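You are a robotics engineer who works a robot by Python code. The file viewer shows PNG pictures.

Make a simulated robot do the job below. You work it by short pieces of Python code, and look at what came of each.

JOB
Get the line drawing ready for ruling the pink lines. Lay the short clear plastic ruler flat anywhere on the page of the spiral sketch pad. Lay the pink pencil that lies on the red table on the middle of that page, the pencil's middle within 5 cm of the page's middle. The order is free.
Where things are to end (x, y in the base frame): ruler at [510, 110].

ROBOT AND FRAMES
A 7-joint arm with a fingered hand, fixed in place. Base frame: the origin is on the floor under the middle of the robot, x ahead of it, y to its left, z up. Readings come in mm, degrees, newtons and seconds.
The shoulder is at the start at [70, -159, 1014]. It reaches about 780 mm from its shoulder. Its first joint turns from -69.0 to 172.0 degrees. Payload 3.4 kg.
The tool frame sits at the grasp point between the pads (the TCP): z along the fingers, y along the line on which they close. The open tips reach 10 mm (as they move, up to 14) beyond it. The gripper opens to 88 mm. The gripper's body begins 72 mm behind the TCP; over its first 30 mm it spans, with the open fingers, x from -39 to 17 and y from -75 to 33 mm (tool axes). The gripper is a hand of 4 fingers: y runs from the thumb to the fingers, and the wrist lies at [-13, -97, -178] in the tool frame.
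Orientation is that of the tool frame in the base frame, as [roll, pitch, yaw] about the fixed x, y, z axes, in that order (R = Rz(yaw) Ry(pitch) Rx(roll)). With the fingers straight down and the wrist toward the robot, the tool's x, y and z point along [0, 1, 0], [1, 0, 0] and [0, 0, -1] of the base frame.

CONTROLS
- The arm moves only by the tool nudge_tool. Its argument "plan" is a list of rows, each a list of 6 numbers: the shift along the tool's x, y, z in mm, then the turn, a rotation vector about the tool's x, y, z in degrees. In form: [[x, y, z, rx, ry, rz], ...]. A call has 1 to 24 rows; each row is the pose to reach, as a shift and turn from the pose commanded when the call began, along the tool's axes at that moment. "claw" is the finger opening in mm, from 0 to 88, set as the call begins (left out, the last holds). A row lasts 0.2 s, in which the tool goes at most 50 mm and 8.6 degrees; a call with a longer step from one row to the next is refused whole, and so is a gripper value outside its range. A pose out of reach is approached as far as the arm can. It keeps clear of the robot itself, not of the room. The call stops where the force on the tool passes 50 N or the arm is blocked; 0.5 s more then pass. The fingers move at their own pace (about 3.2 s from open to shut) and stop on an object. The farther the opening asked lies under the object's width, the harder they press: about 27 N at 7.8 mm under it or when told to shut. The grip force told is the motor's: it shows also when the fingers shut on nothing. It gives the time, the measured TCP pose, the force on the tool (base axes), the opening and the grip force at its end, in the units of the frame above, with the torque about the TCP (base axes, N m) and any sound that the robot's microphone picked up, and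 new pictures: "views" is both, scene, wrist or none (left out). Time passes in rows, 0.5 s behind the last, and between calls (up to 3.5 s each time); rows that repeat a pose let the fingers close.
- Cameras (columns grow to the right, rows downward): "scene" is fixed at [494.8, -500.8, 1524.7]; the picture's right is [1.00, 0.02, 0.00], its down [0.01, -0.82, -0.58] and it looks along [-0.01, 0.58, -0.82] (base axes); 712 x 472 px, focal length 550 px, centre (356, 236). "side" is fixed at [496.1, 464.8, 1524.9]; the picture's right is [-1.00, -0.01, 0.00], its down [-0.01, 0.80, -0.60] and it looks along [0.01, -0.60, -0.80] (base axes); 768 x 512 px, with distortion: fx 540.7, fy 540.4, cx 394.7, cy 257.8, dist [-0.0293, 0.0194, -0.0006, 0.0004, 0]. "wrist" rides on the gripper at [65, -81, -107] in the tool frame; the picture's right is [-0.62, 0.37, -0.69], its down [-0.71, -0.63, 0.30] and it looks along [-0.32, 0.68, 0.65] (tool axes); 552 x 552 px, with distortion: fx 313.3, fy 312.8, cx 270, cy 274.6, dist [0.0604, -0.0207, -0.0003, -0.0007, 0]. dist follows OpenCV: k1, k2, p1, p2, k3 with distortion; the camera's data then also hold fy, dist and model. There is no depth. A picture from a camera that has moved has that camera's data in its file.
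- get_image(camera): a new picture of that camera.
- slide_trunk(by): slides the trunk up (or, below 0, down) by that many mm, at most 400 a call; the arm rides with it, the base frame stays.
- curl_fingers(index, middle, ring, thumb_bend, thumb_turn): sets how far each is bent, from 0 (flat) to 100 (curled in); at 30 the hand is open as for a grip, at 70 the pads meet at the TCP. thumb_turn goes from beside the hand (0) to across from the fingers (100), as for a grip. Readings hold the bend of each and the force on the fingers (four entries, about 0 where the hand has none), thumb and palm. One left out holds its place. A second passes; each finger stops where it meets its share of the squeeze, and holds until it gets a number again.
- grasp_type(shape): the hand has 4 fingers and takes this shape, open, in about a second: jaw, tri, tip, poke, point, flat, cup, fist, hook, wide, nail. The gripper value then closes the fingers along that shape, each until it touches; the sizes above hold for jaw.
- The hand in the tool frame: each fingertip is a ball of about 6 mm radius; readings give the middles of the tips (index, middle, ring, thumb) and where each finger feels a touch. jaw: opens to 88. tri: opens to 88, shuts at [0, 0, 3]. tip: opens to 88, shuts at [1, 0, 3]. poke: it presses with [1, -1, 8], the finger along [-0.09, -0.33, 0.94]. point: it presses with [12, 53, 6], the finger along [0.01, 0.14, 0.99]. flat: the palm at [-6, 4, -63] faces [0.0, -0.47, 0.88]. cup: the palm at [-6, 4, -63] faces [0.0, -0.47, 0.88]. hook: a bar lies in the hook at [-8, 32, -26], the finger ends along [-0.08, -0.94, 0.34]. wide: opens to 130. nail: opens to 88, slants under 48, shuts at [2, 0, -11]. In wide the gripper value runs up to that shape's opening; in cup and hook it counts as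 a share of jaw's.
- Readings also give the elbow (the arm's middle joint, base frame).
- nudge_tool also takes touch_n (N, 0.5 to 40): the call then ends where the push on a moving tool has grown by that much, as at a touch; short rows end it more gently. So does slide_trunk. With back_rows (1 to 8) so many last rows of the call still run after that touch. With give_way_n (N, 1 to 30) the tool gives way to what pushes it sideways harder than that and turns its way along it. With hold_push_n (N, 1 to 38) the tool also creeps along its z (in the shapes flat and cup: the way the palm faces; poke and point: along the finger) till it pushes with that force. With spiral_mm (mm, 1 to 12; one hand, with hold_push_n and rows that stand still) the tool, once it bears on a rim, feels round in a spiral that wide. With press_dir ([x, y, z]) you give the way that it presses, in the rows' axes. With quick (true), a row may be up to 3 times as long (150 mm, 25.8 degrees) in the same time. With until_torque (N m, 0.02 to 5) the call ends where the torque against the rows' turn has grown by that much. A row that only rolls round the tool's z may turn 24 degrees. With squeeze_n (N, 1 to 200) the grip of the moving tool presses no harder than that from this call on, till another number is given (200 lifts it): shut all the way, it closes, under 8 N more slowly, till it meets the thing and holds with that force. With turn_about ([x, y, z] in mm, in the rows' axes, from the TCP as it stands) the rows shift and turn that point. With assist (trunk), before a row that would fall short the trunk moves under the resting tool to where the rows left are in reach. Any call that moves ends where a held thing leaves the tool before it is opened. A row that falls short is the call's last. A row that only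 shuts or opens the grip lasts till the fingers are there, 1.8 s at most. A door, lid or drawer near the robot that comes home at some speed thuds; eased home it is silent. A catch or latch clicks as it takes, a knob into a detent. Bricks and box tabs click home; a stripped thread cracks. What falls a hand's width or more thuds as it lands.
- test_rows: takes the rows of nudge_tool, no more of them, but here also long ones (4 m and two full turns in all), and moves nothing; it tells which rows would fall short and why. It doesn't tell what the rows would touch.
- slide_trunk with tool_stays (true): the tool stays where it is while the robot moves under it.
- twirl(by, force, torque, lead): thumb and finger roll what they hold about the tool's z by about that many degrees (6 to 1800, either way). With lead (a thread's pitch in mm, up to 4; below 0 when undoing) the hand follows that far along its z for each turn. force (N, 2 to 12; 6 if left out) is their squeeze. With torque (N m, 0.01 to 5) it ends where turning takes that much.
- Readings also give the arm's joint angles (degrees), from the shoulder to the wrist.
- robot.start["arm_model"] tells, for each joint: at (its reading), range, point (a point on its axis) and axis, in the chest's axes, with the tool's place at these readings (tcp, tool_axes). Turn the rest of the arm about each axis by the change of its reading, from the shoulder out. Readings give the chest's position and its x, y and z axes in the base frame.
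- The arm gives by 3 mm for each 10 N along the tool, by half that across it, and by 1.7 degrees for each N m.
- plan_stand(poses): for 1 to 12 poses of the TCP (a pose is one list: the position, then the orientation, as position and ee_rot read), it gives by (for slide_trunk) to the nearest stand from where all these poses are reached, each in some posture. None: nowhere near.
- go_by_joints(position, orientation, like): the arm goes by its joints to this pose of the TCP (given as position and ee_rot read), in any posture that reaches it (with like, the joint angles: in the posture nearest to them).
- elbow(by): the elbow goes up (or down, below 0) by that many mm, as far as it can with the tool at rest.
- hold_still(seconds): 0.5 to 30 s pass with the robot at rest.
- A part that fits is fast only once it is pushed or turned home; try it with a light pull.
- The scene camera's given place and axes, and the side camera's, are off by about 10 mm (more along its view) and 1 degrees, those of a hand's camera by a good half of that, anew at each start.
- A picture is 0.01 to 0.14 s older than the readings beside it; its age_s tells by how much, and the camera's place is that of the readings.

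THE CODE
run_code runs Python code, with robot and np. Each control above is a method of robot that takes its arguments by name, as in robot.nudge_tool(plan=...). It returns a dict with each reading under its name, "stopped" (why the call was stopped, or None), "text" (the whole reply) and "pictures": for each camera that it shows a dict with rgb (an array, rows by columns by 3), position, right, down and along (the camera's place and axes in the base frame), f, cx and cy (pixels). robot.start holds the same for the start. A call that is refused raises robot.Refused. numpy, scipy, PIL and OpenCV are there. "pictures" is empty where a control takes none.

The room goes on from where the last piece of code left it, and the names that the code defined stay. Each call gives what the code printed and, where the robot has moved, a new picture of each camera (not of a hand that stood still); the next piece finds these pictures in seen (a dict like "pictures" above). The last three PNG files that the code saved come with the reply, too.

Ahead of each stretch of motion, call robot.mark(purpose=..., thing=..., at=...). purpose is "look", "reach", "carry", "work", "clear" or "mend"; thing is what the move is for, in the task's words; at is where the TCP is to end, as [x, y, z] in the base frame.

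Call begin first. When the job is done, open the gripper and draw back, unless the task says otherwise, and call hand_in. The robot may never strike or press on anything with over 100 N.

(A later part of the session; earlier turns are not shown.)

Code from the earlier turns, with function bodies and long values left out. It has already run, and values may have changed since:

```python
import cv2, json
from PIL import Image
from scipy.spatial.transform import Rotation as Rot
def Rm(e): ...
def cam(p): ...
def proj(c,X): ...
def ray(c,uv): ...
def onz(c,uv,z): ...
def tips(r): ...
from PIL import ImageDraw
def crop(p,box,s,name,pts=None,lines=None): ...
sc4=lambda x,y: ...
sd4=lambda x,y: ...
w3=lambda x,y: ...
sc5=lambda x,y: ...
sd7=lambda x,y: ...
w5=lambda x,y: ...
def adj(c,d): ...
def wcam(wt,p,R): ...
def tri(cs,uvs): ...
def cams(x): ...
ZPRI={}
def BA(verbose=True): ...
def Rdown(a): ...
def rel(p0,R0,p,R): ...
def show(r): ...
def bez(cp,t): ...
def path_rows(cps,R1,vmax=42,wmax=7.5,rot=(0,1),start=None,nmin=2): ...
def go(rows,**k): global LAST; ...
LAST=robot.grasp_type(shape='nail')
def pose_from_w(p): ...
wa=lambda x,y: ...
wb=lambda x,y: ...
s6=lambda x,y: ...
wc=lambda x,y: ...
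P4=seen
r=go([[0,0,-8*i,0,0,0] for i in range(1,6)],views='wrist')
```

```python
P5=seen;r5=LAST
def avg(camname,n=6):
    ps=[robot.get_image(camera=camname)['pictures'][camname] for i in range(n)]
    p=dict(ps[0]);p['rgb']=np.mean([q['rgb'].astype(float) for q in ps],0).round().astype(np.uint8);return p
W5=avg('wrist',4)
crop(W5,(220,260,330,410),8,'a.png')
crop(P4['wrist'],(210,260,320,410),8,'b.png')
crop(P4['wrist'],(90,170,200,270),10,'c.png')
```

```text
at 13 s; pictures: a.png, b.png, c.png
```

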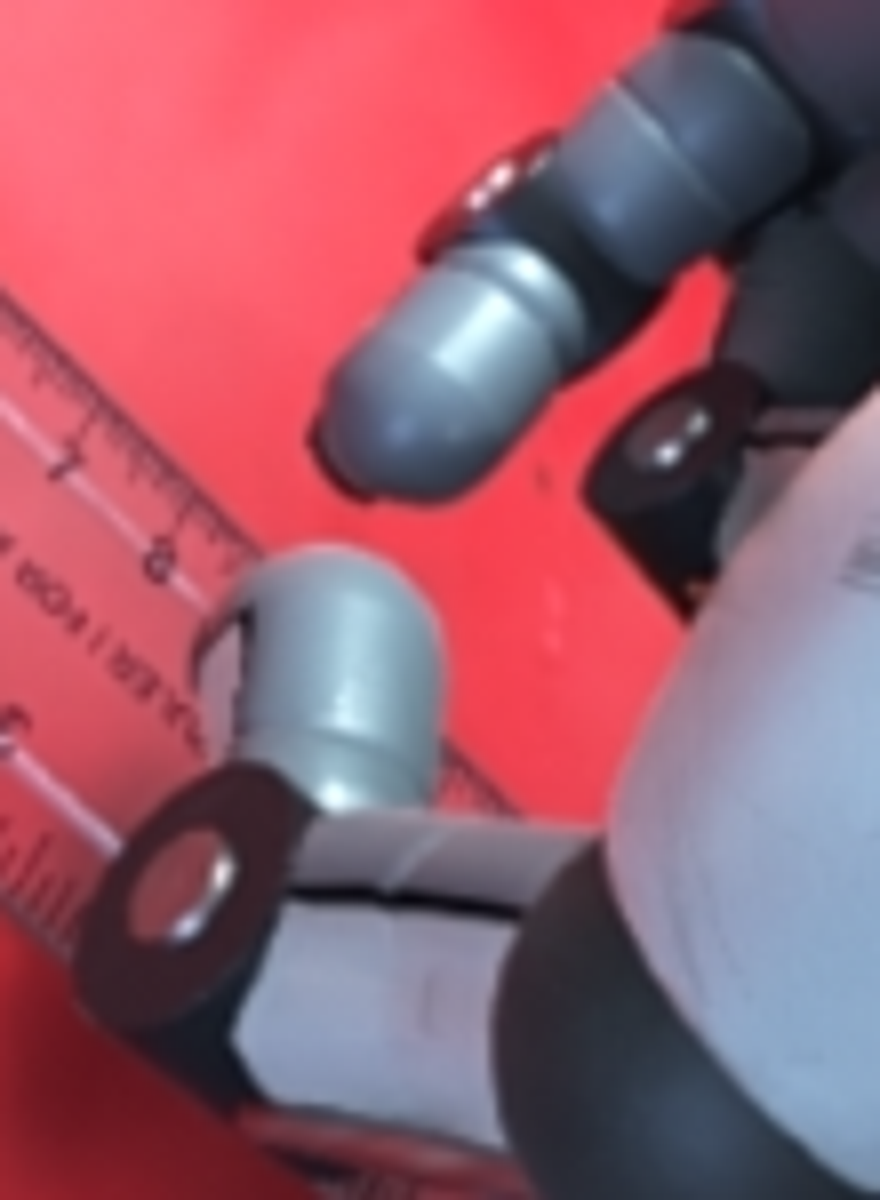

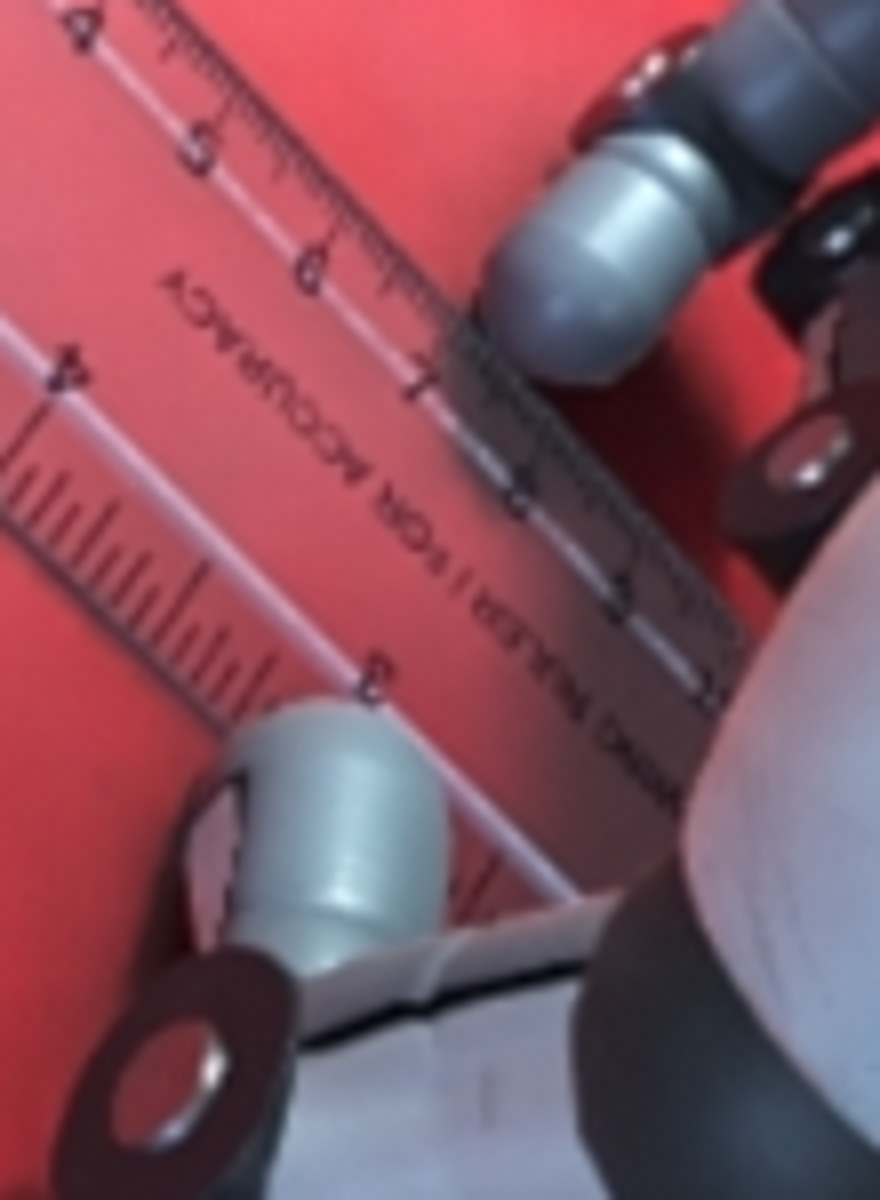

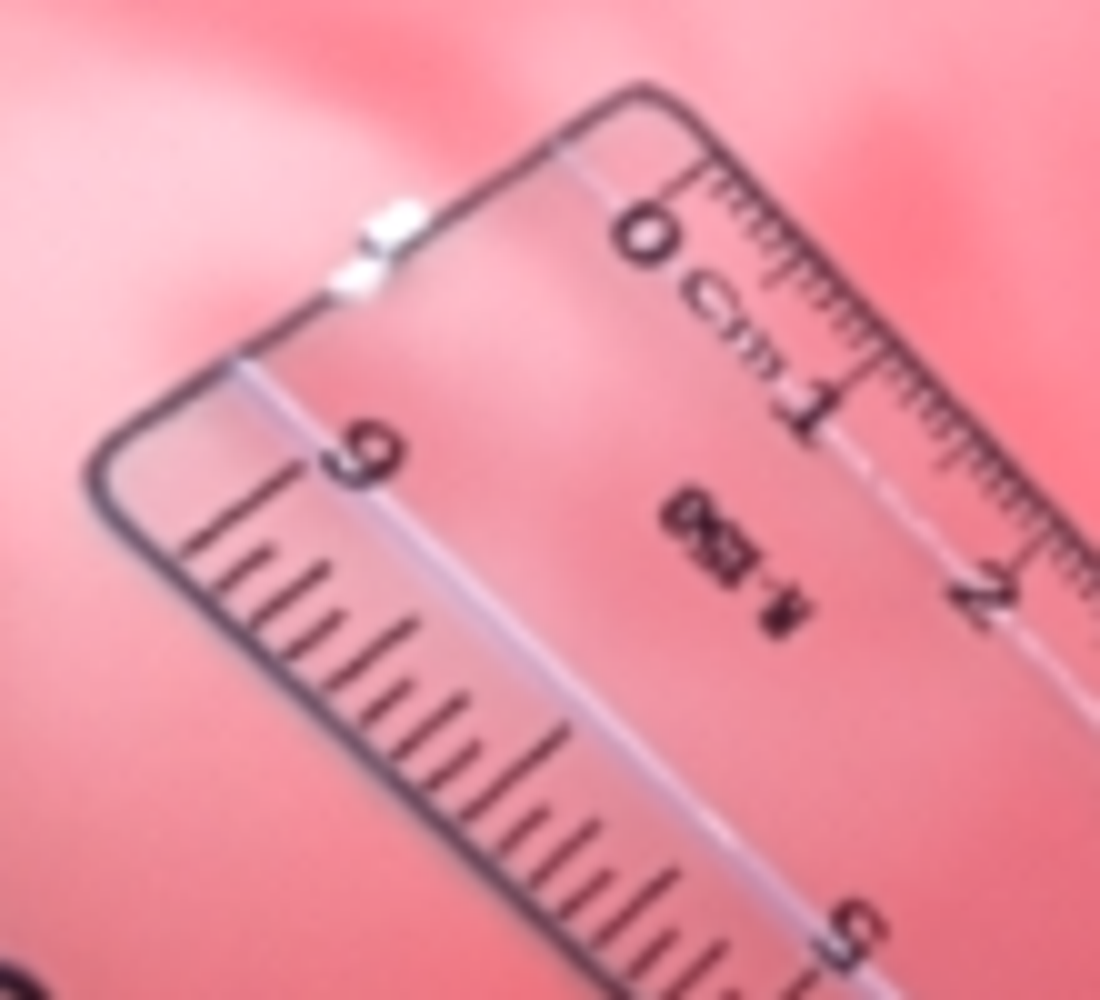

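```python
ZPRI['tab']=(740,.5)
C,X,xx=BA(False); print(xx[:20].round(1))
def wc_of(p,r):
    pw=pose_from_w(p)
    return wcam(C['wt'],(pw[0]+np.array(r['position']))/2, Rot.from_matrix([pw[1],Rm(r['ee_rot'])]).mean().as_matrix())
def ortho(p,c,z,box,s,name,pts=None,grid=20):
    # picture: right=+x, up=+y
    x0,y0,x1,y1=box
    xs=x0+(np.arange(int((x1-x0)*s))+.5)/s; ys=y1-(np.arange(int((y1-y0)*s))+.5)/s
    XX,YY=np.meshgrid(xs,ys);Q=np.c_[XX.ravel(),YY.ravel(),np.full(XX.size,z)]
    Y=(Q-c['pos'])@c['R'].T;a=Y[:,0]/Y[:,2];b=Y[:,1]/Y[:,2];r2=a*a+b*b;k1,k2,p1,p2,_=c['dist']
    f=1+k1*r2+k2*r2*r2;u=(a*f+2*p1*a*b+p2*(r2+2*a*a))*c['K'][0,0]+c['K'][0,2];v=(b*f+p1*(r2+2*b*b)+2*p2*a*b)*c['K'][1,1]+c['K'][1,2]
    bad=(Y[:,2]<=0)|(r2>2.2);u[bad]=-9
    im=cv2.remap(p['rgb'],(u-.5).reshape(XX.shape).astype('f'),(v-.5).reshape(XX.shape).astype('f'),cv2.INTER_CUBIC)
    im=Image.fromarray(im);d=ImageDraw.Draw(im)
    for x in range(int(np.ceil(x0/grid))*grid,x1,grid):
        d.text(((x-x0)*s,0),str(x),fill=(0,255,0))
        for y in range(int(np.ceil(y0/grid))*grid,y1,grid):
            d.ellipse([(x-x0)*s-1,(y1-y)*s-1,(x-x0)*s+1,(y1-y)*s+1],fill=(0,200,0))
    for y in range(int(np.ceil(y0/grid))*grid,y1,grid): d.text((0,(y1-y)*s),str(y),fill=(0,255,0))
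    if pts is not None:
        for q in pts:
            x,y=(q[0]-x0)*s,(y1-q[1])*s;d.ellipse([x-6*s,y-6*s,x+6*s,y+6*s],outline=(255,255,0))
    im.save(name)
gi=robot.get_image(camera='wrist');print({k:v for k,v in gi.items() if k not in('pictures','text')})
c5=wc_of(W5,r5)
ortho(W5,c5,741,(440,-290,660,-70),5,'a.png')
ortho(P5['scene'],C['scene'],741,(440,-290,660,-70),5,'b.png')
ortho(P5['side'],C['side'],741,(440,-290,660,-70),5,'c.png')
```

```text
[  6.8 -13.8   7.2  -0.9   0.6   0.2  -0.6  -5.   11.9  -0.6   0.2   0.2   2.    3.2 -10.3  -0.5   0.3   0.7 739.7 750.3]
{'stopped': None, 'taken': ''}
at 13 s; pictures: a.png, b.png, c.png
```

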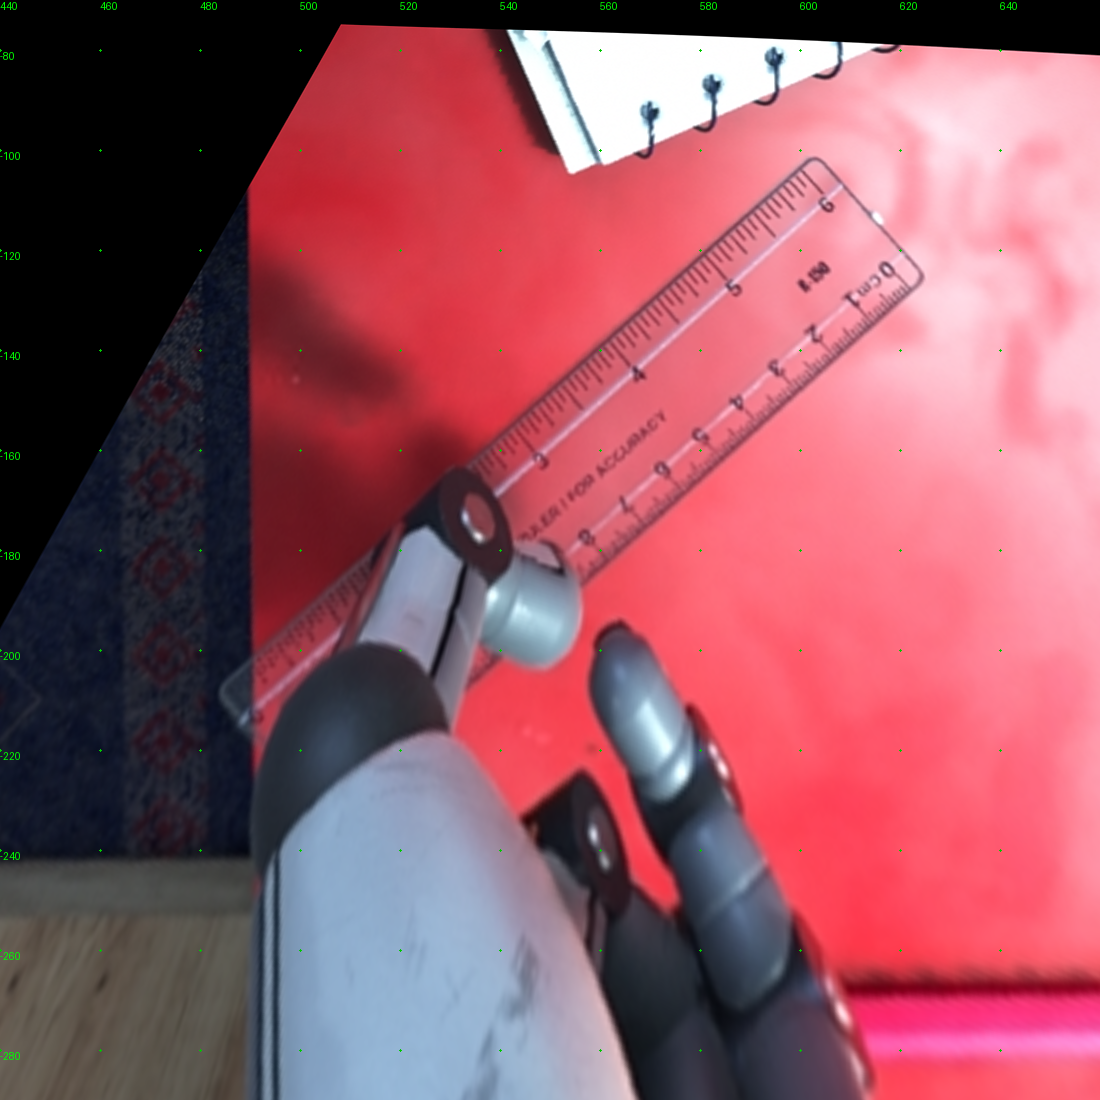

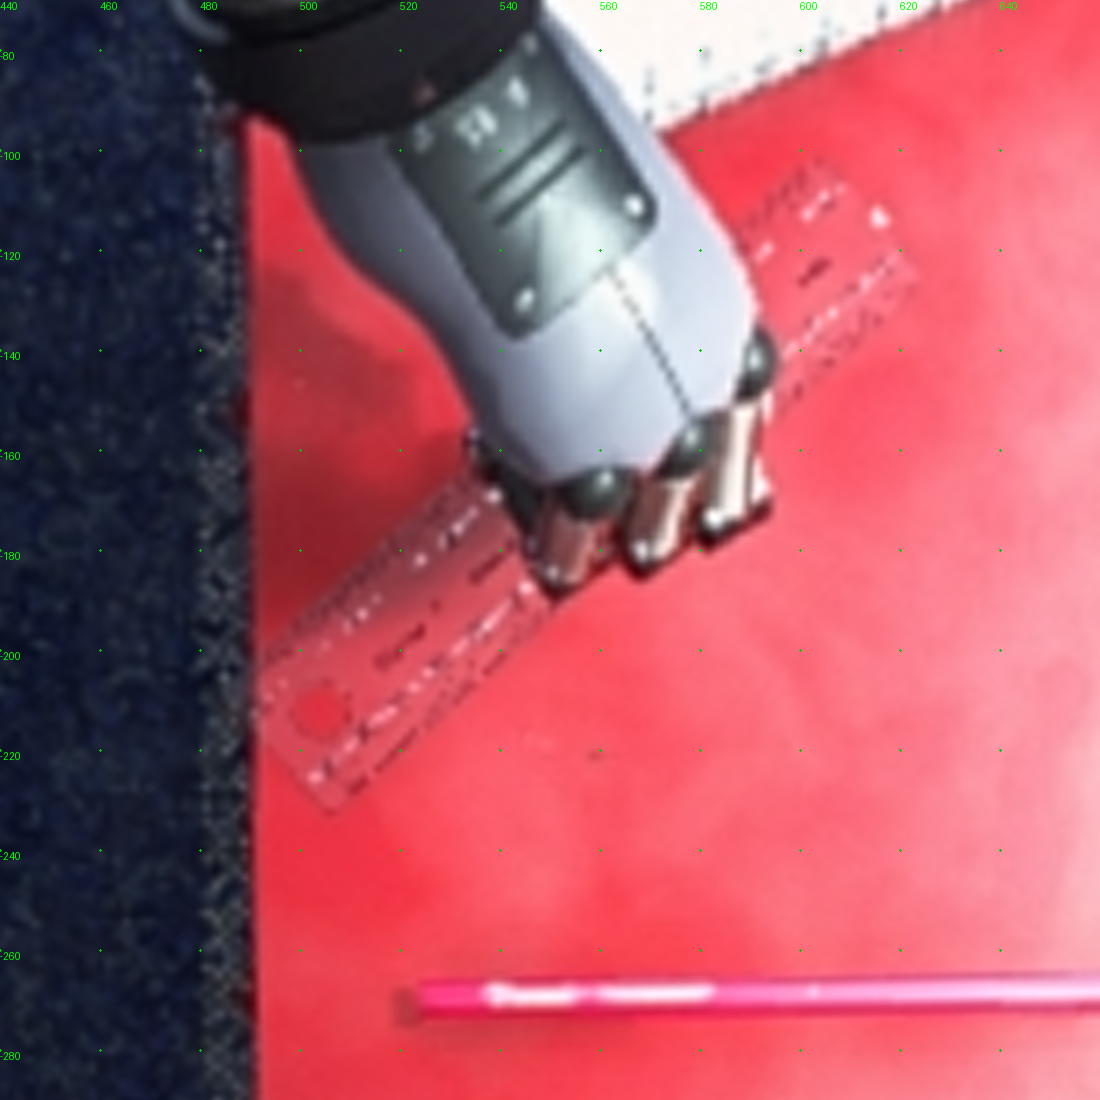

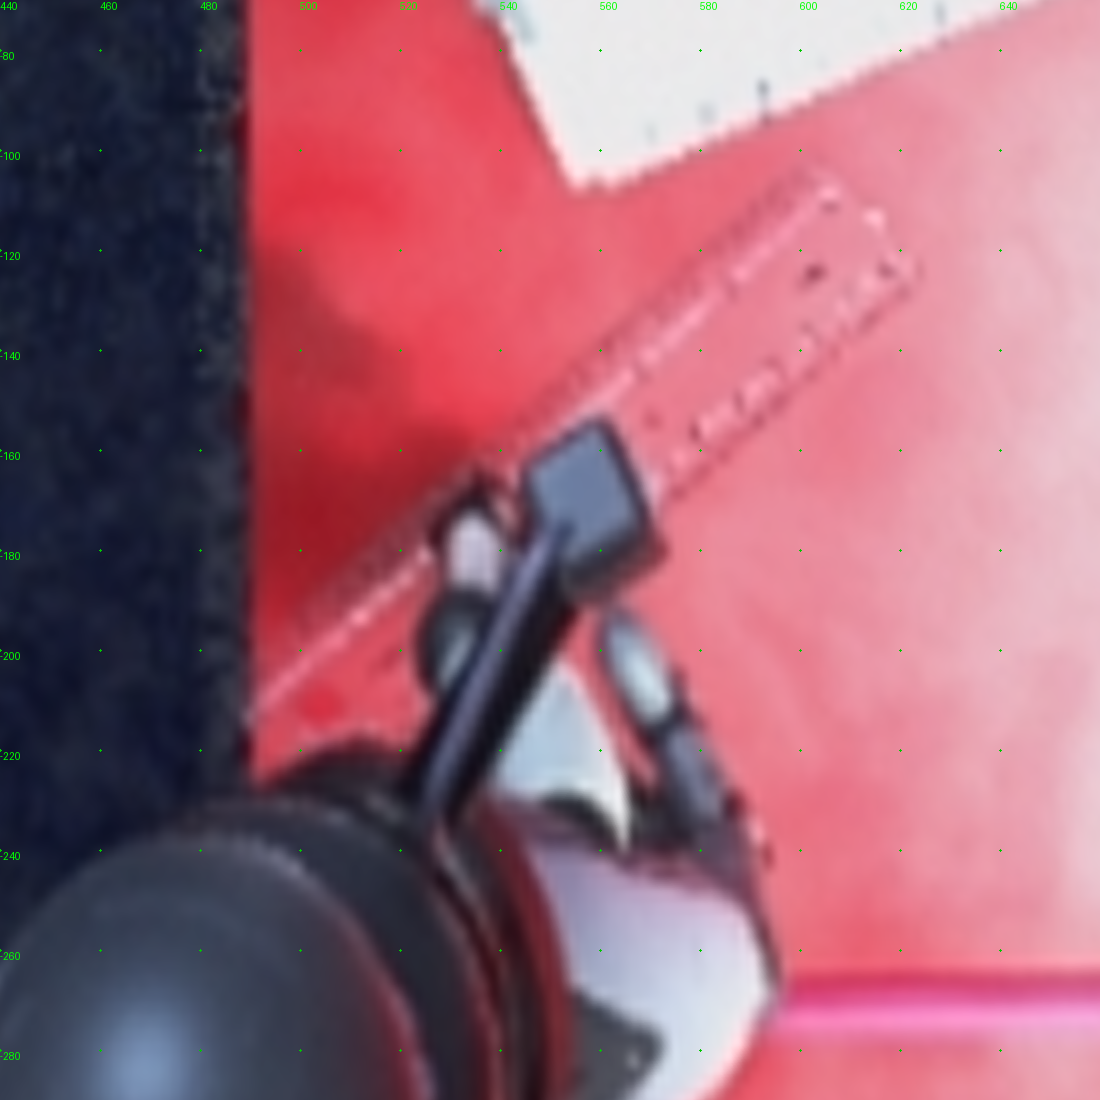

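```python
robot.mark(purpose='mend',thing='short clear plastic ruler',at=[560.,-161.5,752.])
LAST=robot.grasp_type(shape='tri'); show(LAST)
rows=path_rows([[560.1,-161.4,758]],Rdown(-48),vmax=1.2,nmin=13);print(len(rows))
r=go(rows,claw=8)
```

```text
stopped None
t 14.3
position [556.1, -169.2, 763.7]
ee_rot [-179.9, -0.1, 40.3]
wrist_force [0.1, -0.4, 0.1]
moment [0.03, -0.01, -0.03]
grip_width 79.6
grasp_force 0.0
bend [32.0, 36.0, 95.0, 33.0, 97.0]
finger forces [0.0, 0.1, 0.0, 0.1, 0.0, 0.0]
fingertips [[5.9, 47.2, 2.9], [-8.4, 42.6, 3.7], [-20.2, -5.4, -45.7], [0.9, -48.7, 2.1]]
joint angles [112.0, 31.9, 46.9, 97.2, 69.2, 72.2, -60.5]
elbow [307.5, -288.9, 1089.1]
tips [[591.1, -201.4, 760.7], [577.2, -207.1, 759.9], [537.2, -178.3, 809.4], [525.3, -131.5, 761.7]]
13
stopped None
t 18.9
position [559.3, -162.5, 758.0]
ee_rot [179.9, 0.2, 41.8]
wrist_force [0.1, -0.3, 0.1]
moment [0.01, -0.02, -0.02]
grip_width 8.9
grasp_force 0.1
bend [66.0, 66.0, 95.0, 65.0, 100.0]
finger forces [0.0, 0.0, 0.0, 0.0, 0.1, 0.0]
fingertips [[7.0, 9.7, 3.0], [-7.0, 10.7, 3.6], [-20.2, -5.4, -45.7], [-0.1, -11.2, 2.1]]
joint angles [110.9, 30.4, 47.0, 95.9, 68.8, 71.3, -61.2]
elbow [310.6, -285.0, 1088.0]
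joints allow a turn about the tool's z of [100.0, -70.0]
tips [[571.0, -165.1, 755.0], [561.2, -175.2, 754.4], [540.7, -171.8, 803.8], [551.8, -154.2, 755.9]]
at 19 s; pictures: scene, wrist, side
```

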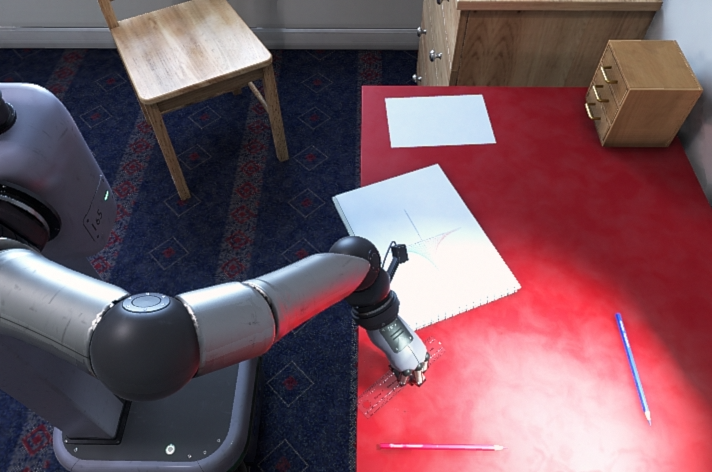

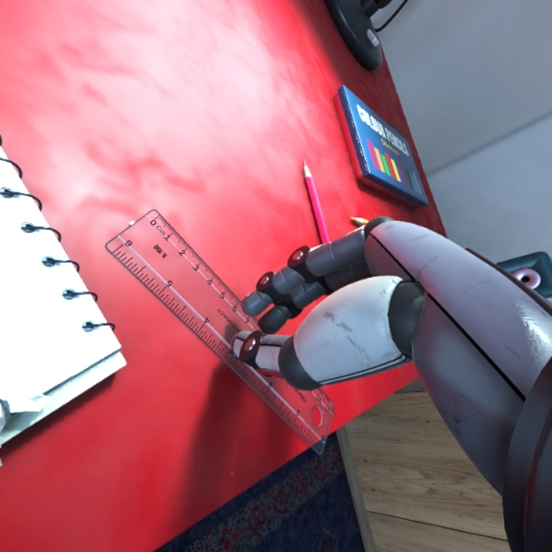

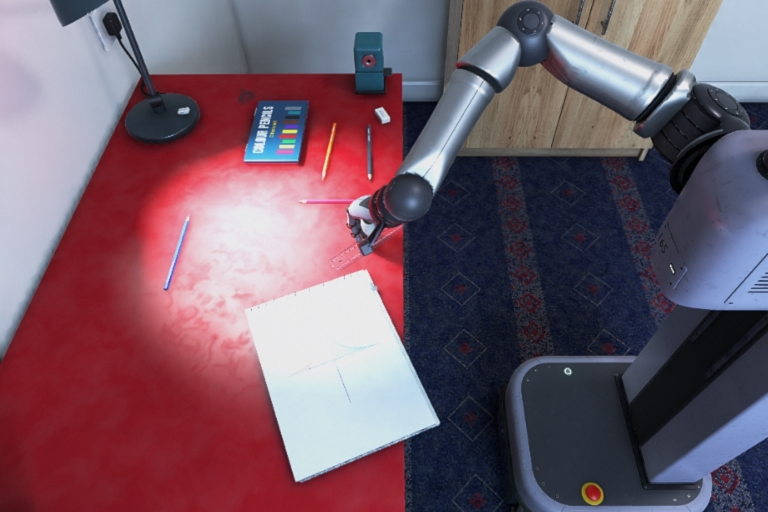

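```python
r=go([[0,0,2,0,0,0],[0,0,4,0,0,0]]+[[0,0,4.5,0,0,0]]*3,hold_push_n=3)
```

```text
stopped None
t 20.1
position [558.6, -161.7, 751.3]
ee_rot [179.6, 0.0, 41.8]
wrist_force [0.7, -0.8, 4.3]
moment [-0.01, -0.05, -0.01]
grip_width 9.2
grasp_force 0.0
bend [67.0, 67.0, 95.0, 65.0, 100.0]
finger forces [2.4, 1.5, 0.0, 0.0, 0.0, 0.0]
fingertips [[7.0, 9.7, 3.0], [-7.0, 10.7, 3.6], [-20.2, -5.4, -45.7], [-0.1, -11.2, 2.1]]
joint angles [110.0, 29.9, 46.7, 95.4, 68.1, 70.8, -60.4]
elbow [311.1, -278.3, 1082.8]
mean force [0.32, -0.78, 3.23]
touch [[10.3, 10.1, 10.1], [-11.1, 8.5, 9.4], None, None]
joints allow a turn about the tool's z of [100.0, -70.0]
tips [[570.3, -164.3, 748.4], [560.5, -174.4, 747.8], [539.7, -170.9, 797.0], [551.1, -153.4, 749.1]]
at 20 s; pictures: scene, wrist, side
```

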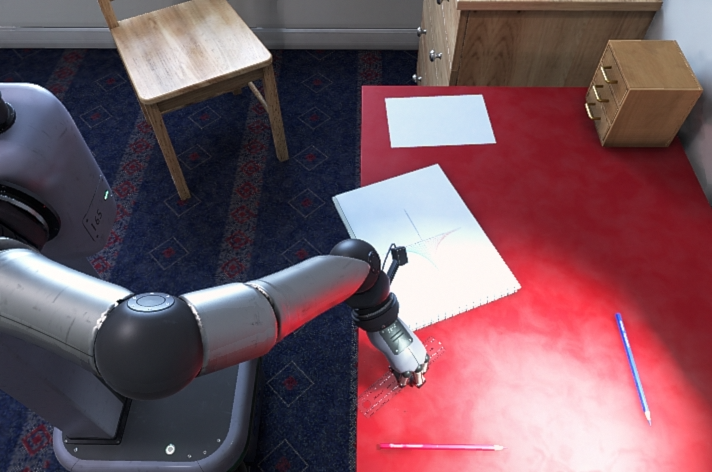

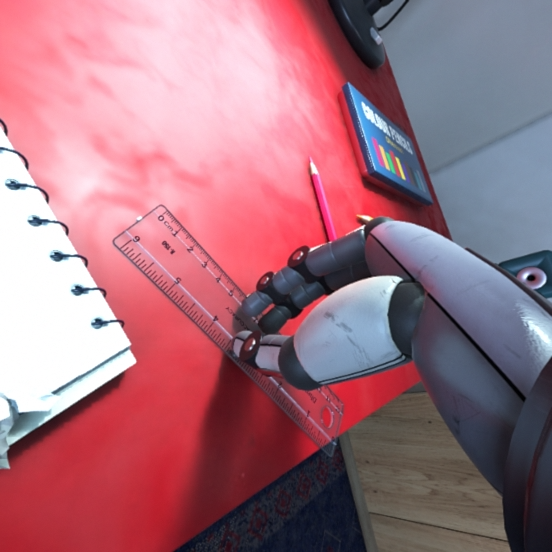

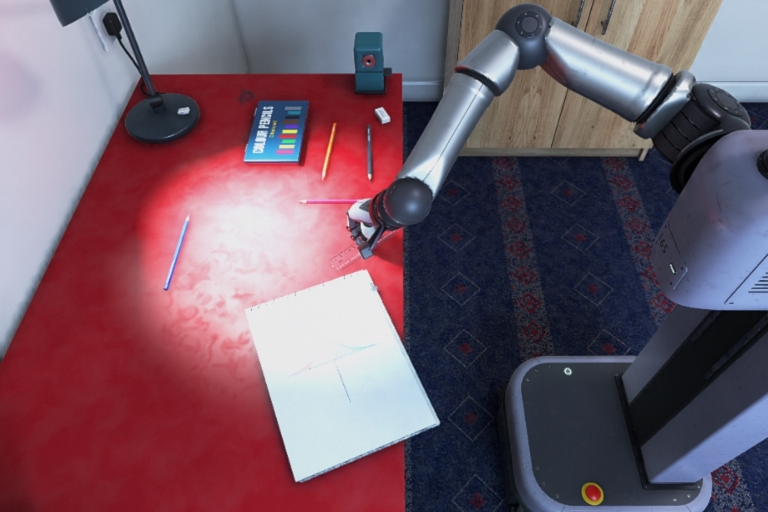

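```python
p=np.array(LAST['position']);Rc=Rdown(-48.2)
d=Rc.T@np.array([-45,-22,0.])
n=10;u=(np.arange(n)+.5)/n; v=np.minimum(1,np.minimum(u,1-u)/.22+.1); f=np.cumsum(v)/v.sum()
robot.mark(purpose='work',thing='short clear plastic ruler',at=[float(p[0]-45),float(p[1]-22),751.])
r=go([[float(d[0]*a),float(d[1]*a),0,0,0,float(10*a)] for a in f],hold_push_n=3,views='wrist')
ortho(r['pictures']['wrist'],wc_of(r['pictures']['wrist'],r),741,(410,-290,630,-70),5,'a.png',tips(r)[[0,1,3]])
```

```text
stopped None
t 22.6
position [513.4, -183.2, 751.4]
ee_rot [179.8, -0.3, 31.9]
wrist_force [1.3, 0.2, 2.3]
moment [-0.04, 0.01, 0.01]
grip_width 9.9
grasp_force 0.1
bend [67.0, 67.0, 95.0, 65.0, 100.0]
finger forces [0.0, 2.8, 0.0, 0.0, 0.0, 0.0]
fingertips [[7.0, 9.7, 3.0], [-7.0, 10.7, 3.6], [-20.2, -5.4, -45.7], [-0.1, -11.2, 2.1]]
joint angles [113.1, 34.7, 44.6, 105.2, 68.9, 77.0, -48.7]
elbow [299.5, -302.1, 1090.1]
touch [None, [-11.3, 7.9, 9.9], None, None]
joints allow a turn about the tool's z of [290.0, -80.0]
tips [[524.5, -187.7, 748.5], [513.1, -196.0, 747.8], [493.1, -189.3, 797.0], [507.4, -173.7, 749.3]]
at 23 s; pictures: scene, wrist, side, a.png
```

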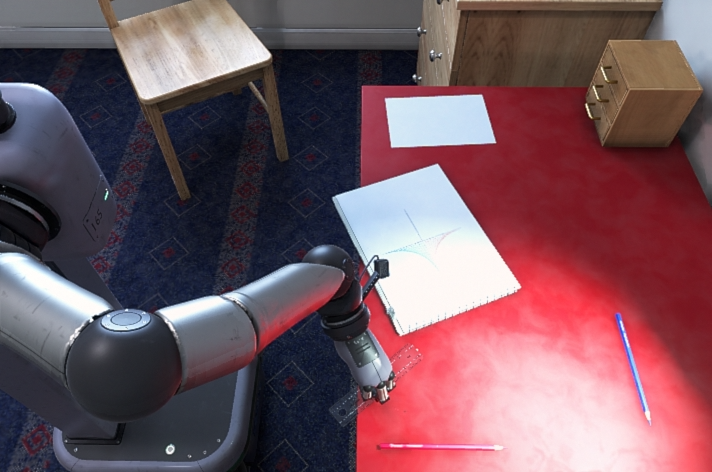

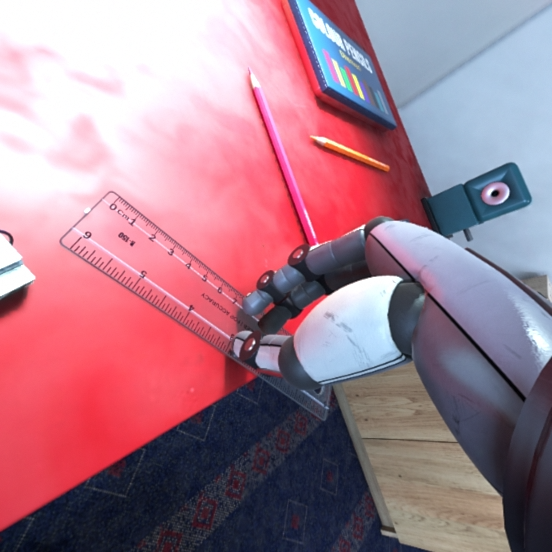

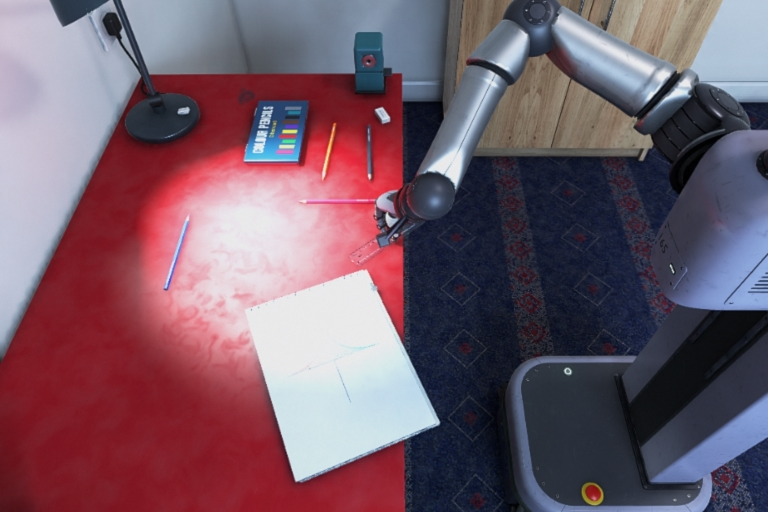

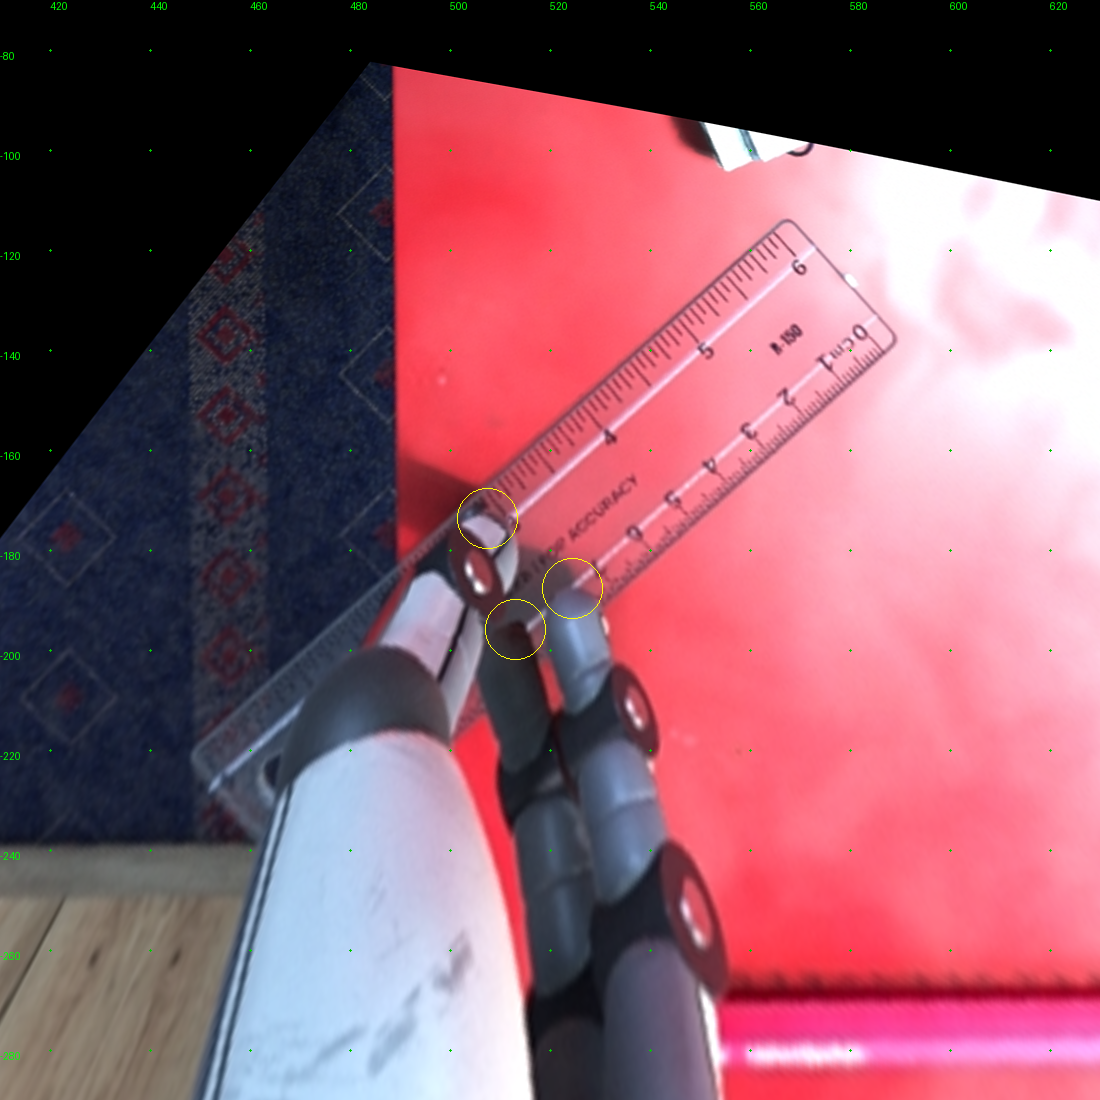

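```python
P6=seen;r6=LAST;W6=r['pictures']['wrist']
p=np.array(LAST['position']);Rc=Rdown(-58.1)
d=Rc.T@np.array([-14.5,-3,0.])
n=6;u=(np.arange(n)+.5)/n; v=np.minimum(1,np.minimum(u,1-u)/.22+.1); f=np.cumsum(v)/v.sum()
robot.mark(purpose='work',thing='short clear plastic ruler',at=[float(p[0]-14.5),float(p[1]-3),751.])
r=go([[float(d[0]*a),float(d[1]*a),0,0,float(-1.5*a),float(-10*a)] for a in f],hold_push_n=3,views='wrist')
ortho(r['pictures']['wrist'],wc_of(r['pictures']['wrist'],r),741,(410,-290,630,-70),5,'a.png',tips(r)[[0,1,3]])
```

```text
stopped None
t 24.5
position [499.3, -186.5, 753.0]
ee_rot [179.8, 1.5, 41.9]
wrist_force [1.0, 0.2, 3.3]
moment [-0.01, -0.03, 0.0]
grip_width 9.1
grasp_force 0.1
bend [66.0, 67.0, 95.0, 66.0, 100.0]
finger forces [3.2, 0.1, 0.1, 0.0, 0.0, 0.0]
fingertips [[8.1, 11.2, 3.7], [-7.0, 10.7, 3.6], [-20.9, -6.4, -47.3], [0.3, -11.1, 2.8]]
joint angles [116.0, 38.1, 41.9, 111.5, 64.0, 73.6, -54.6]
elbow [289.1, -313.1, 1095.6]
touch [[9.0, 11.3, 10.4], None, None, None]
joints allow a turn about the tool's z of [300.0, -70.0]
tips [[512.7, -189.5, 749.1], [501.2, -199.2, 749.6], [480.3, -194.7, 800.8], [492.1, -178.1, 750.2]]
at 24 s; pictures: scene, wrist, side, a.png
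```

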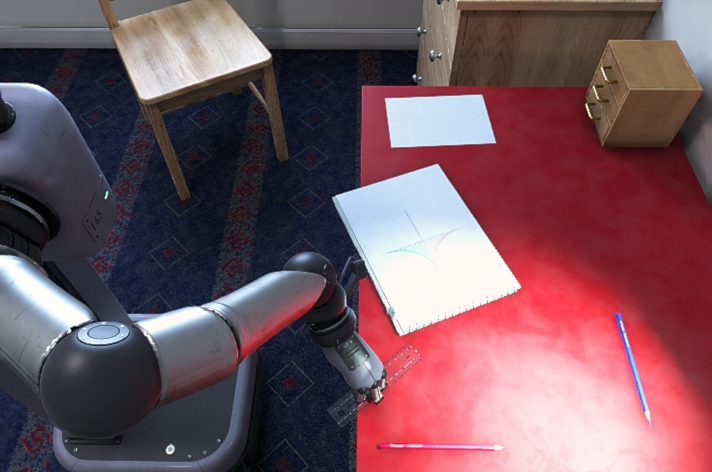

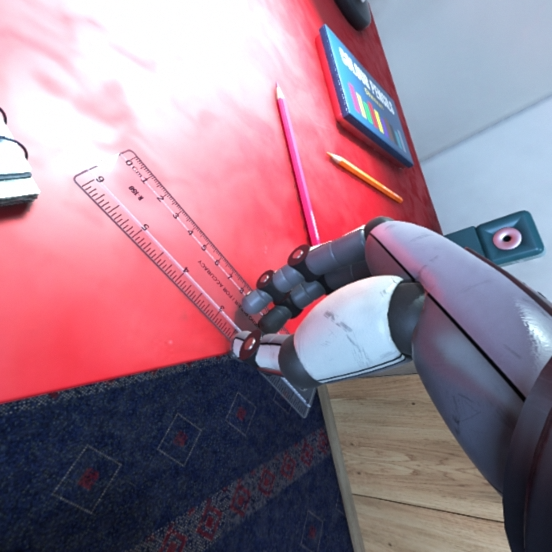

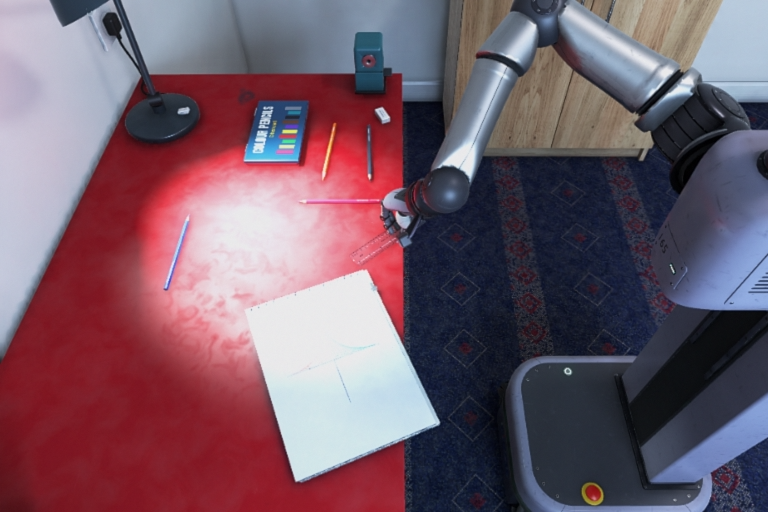

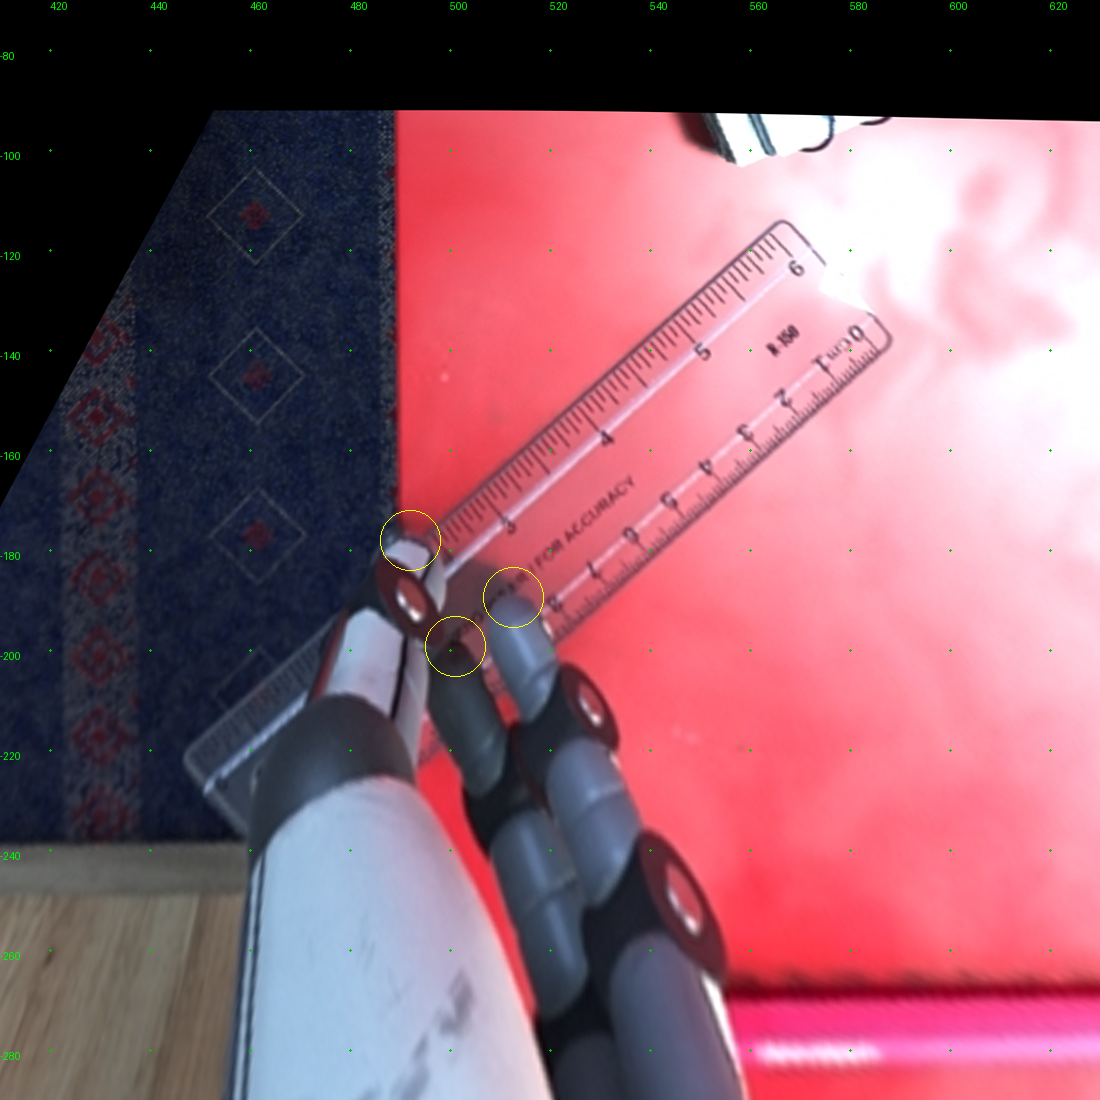

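```python
FE=np.array([577.6,-125.5]);HL=80.9
def rp(head,s,n,z,fe=None):
    fe=FE if fe is None else fe
    h=np.radians(head);a=np.array([np.cos(h),np.sin(h)]);nn=np.array([a[1],-a[0]])
    return np.r_[fe-(HL+s)*a+n*nn,z]
A=rp(42,80,0,759);print(A)
p=np.array(LAST['position'])
robot.mark(purpose='reach',thing='short clear plastic ruler',at=[float(a) for a in A])
rows=path_rows([p+[0,0,18],A+[8,8,10],A],Rdown(-48),vmax=14);print(len(rows))
r=go(rows,claw=43,views='wrist')
ortho(r['pictures']['wrist'],wc_of(r['pictures']['wrist'],r),741,(410,-290,630,-70),5,'a.png',tips(r)[[0,1,3]])
```

```text
[ 458.02799758 -233.16311456  759.        ]
7
stopped None
t 26.3
position [456.8, -234.0, 758.0]
ee_rot [-179.8, 0.0, 41.8]
wrist_force [-0.3, -0.2, 0.3]
moment [0.02, 0.02, 0.01]
grip_width 42.7
grasp_force 0.1
bend [51.0, 51.0, 95.0, 51.0, 100.0]
finger forces [0.0, 0.0, 0.0, 0.0, 0.1, 0.1]
fingertips [[6.2, 26.7, 2.1], [-6.3, 26.8, 2.9], [-20.9, -6.4, -47.3], [-0.4, -27.8, 3.1]]
joint angles [123.6, 51.4, 34.7, 123.2, 57.1, 73.6, -55.3]
elbow [238.6, -370.2, 1099.8]
joints allow a turn about the tool's z of [270.0, -70.0]
tips [[479.2, -249.8, 755.8], [470.0, -258.2, 755.0], [437.1, -243.3, 805.3], [438.0, -213.5, 755.0]]
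at 26 s; pictures: scene, wrist, side, a.png
```

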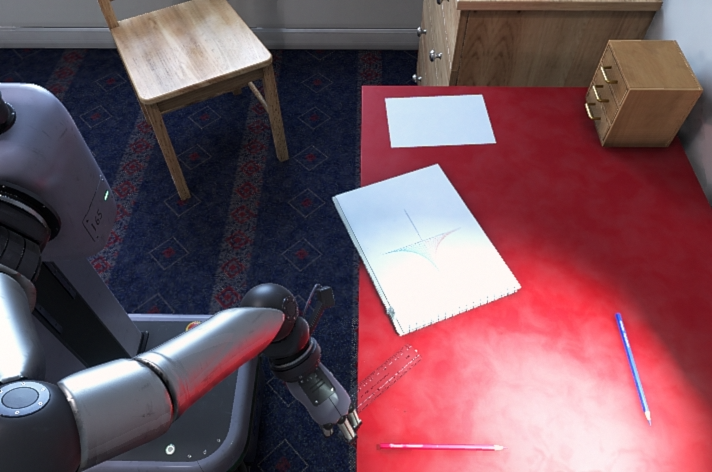

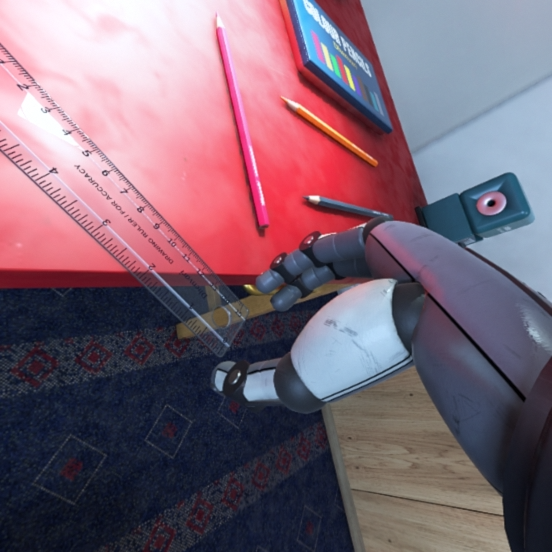

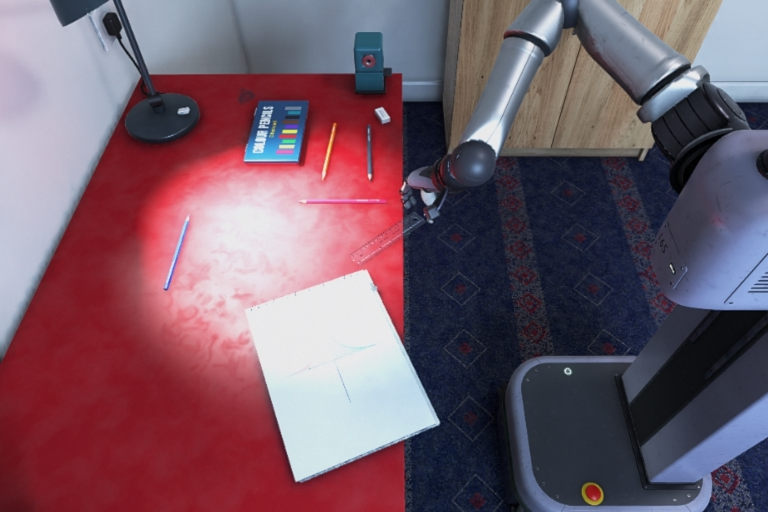

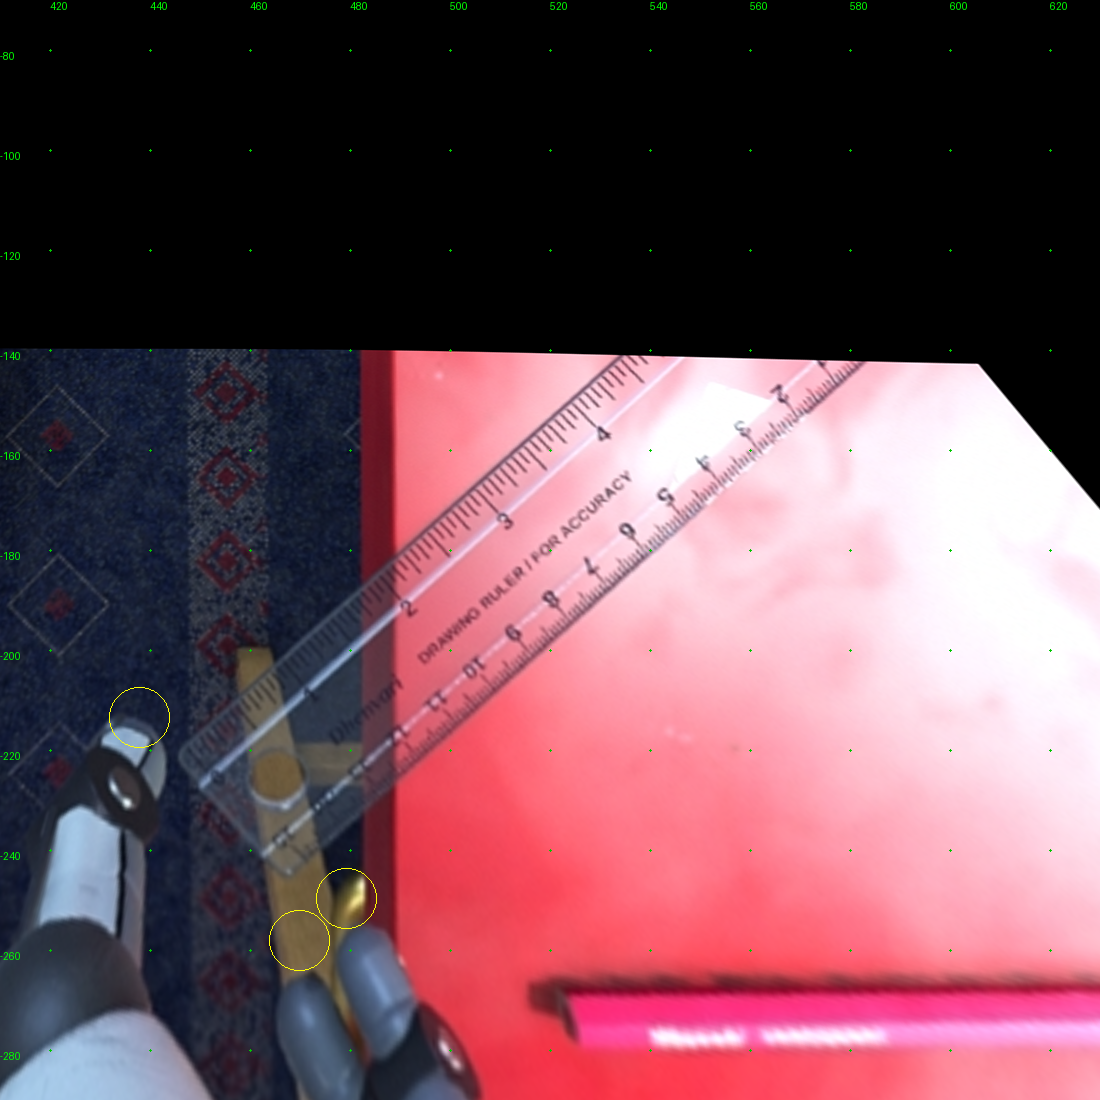

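```python
p=np.array(LAST['position']);Rc=Rm(LAST['ee_rot'])
FE=np.array([577.0,-125.2])
way=[(42,81,0.5,754),(42,80.5,0,749),(42,80,-.5,745),(42,79.5,-2,742.8),(41.2,79,-4.3,742.5)]+[(h,79,-4.3,742.5) for h in np.linspace(39.6,31,7)]
rows=[[float(a) for a in rel(p,Rc,rp(*w),Rdown(w[0]-90))] for w in way]
robot.mark(purpose='work',thing='short clear plastic ruler',at=[float(a) for a in rp(*way[-1])])
r=go(rows,touch_n=4,views='wrist')
ortho(r['pictures']['wrist'],wc_of(r['pictures']['wrist'],r),741,(410,-290,630,-70),5,'a.png',tips(r)[[0,1,3]])
```

```text
stopped None
t 29.4
position [438.8, -203.2, 741.9]
ee_rot [180.0, -0.3, 31.6]
wrist_force [0.0, 1.1, -0.7]
moment [-0.01, 0.03, 0.02]
grip_width 42.7
grasp_force 0.1
bend [51.0, 51.0, 95.0, 51.0, 100.0]
finger forces [0.0, 0.0, 0.1, 0.0, 0.1, 0.1]
fingertips [[6.2, 26.7, 2.1], [-6.3, 26.8, 2.9], [-20.9, -6.4, -47.3], [-0.4, -27.8, 3.1]]
joint angles [117.5, 43.7, 38.8, 123.4, 62.1, 80.2, -39.2]
elbow [268.9, -337.8, 1092.4]
joints allow a turn about the tool's z of [250.0, -270.0]
tips [[458.1, -222.7, 739.8], [447.5, -229.3, 739.0], [417.4, -208.8, 789.1], [423.9, -179.7, 738.8]]
at 29 s; pictures: scene, wrist, side, a.png
```

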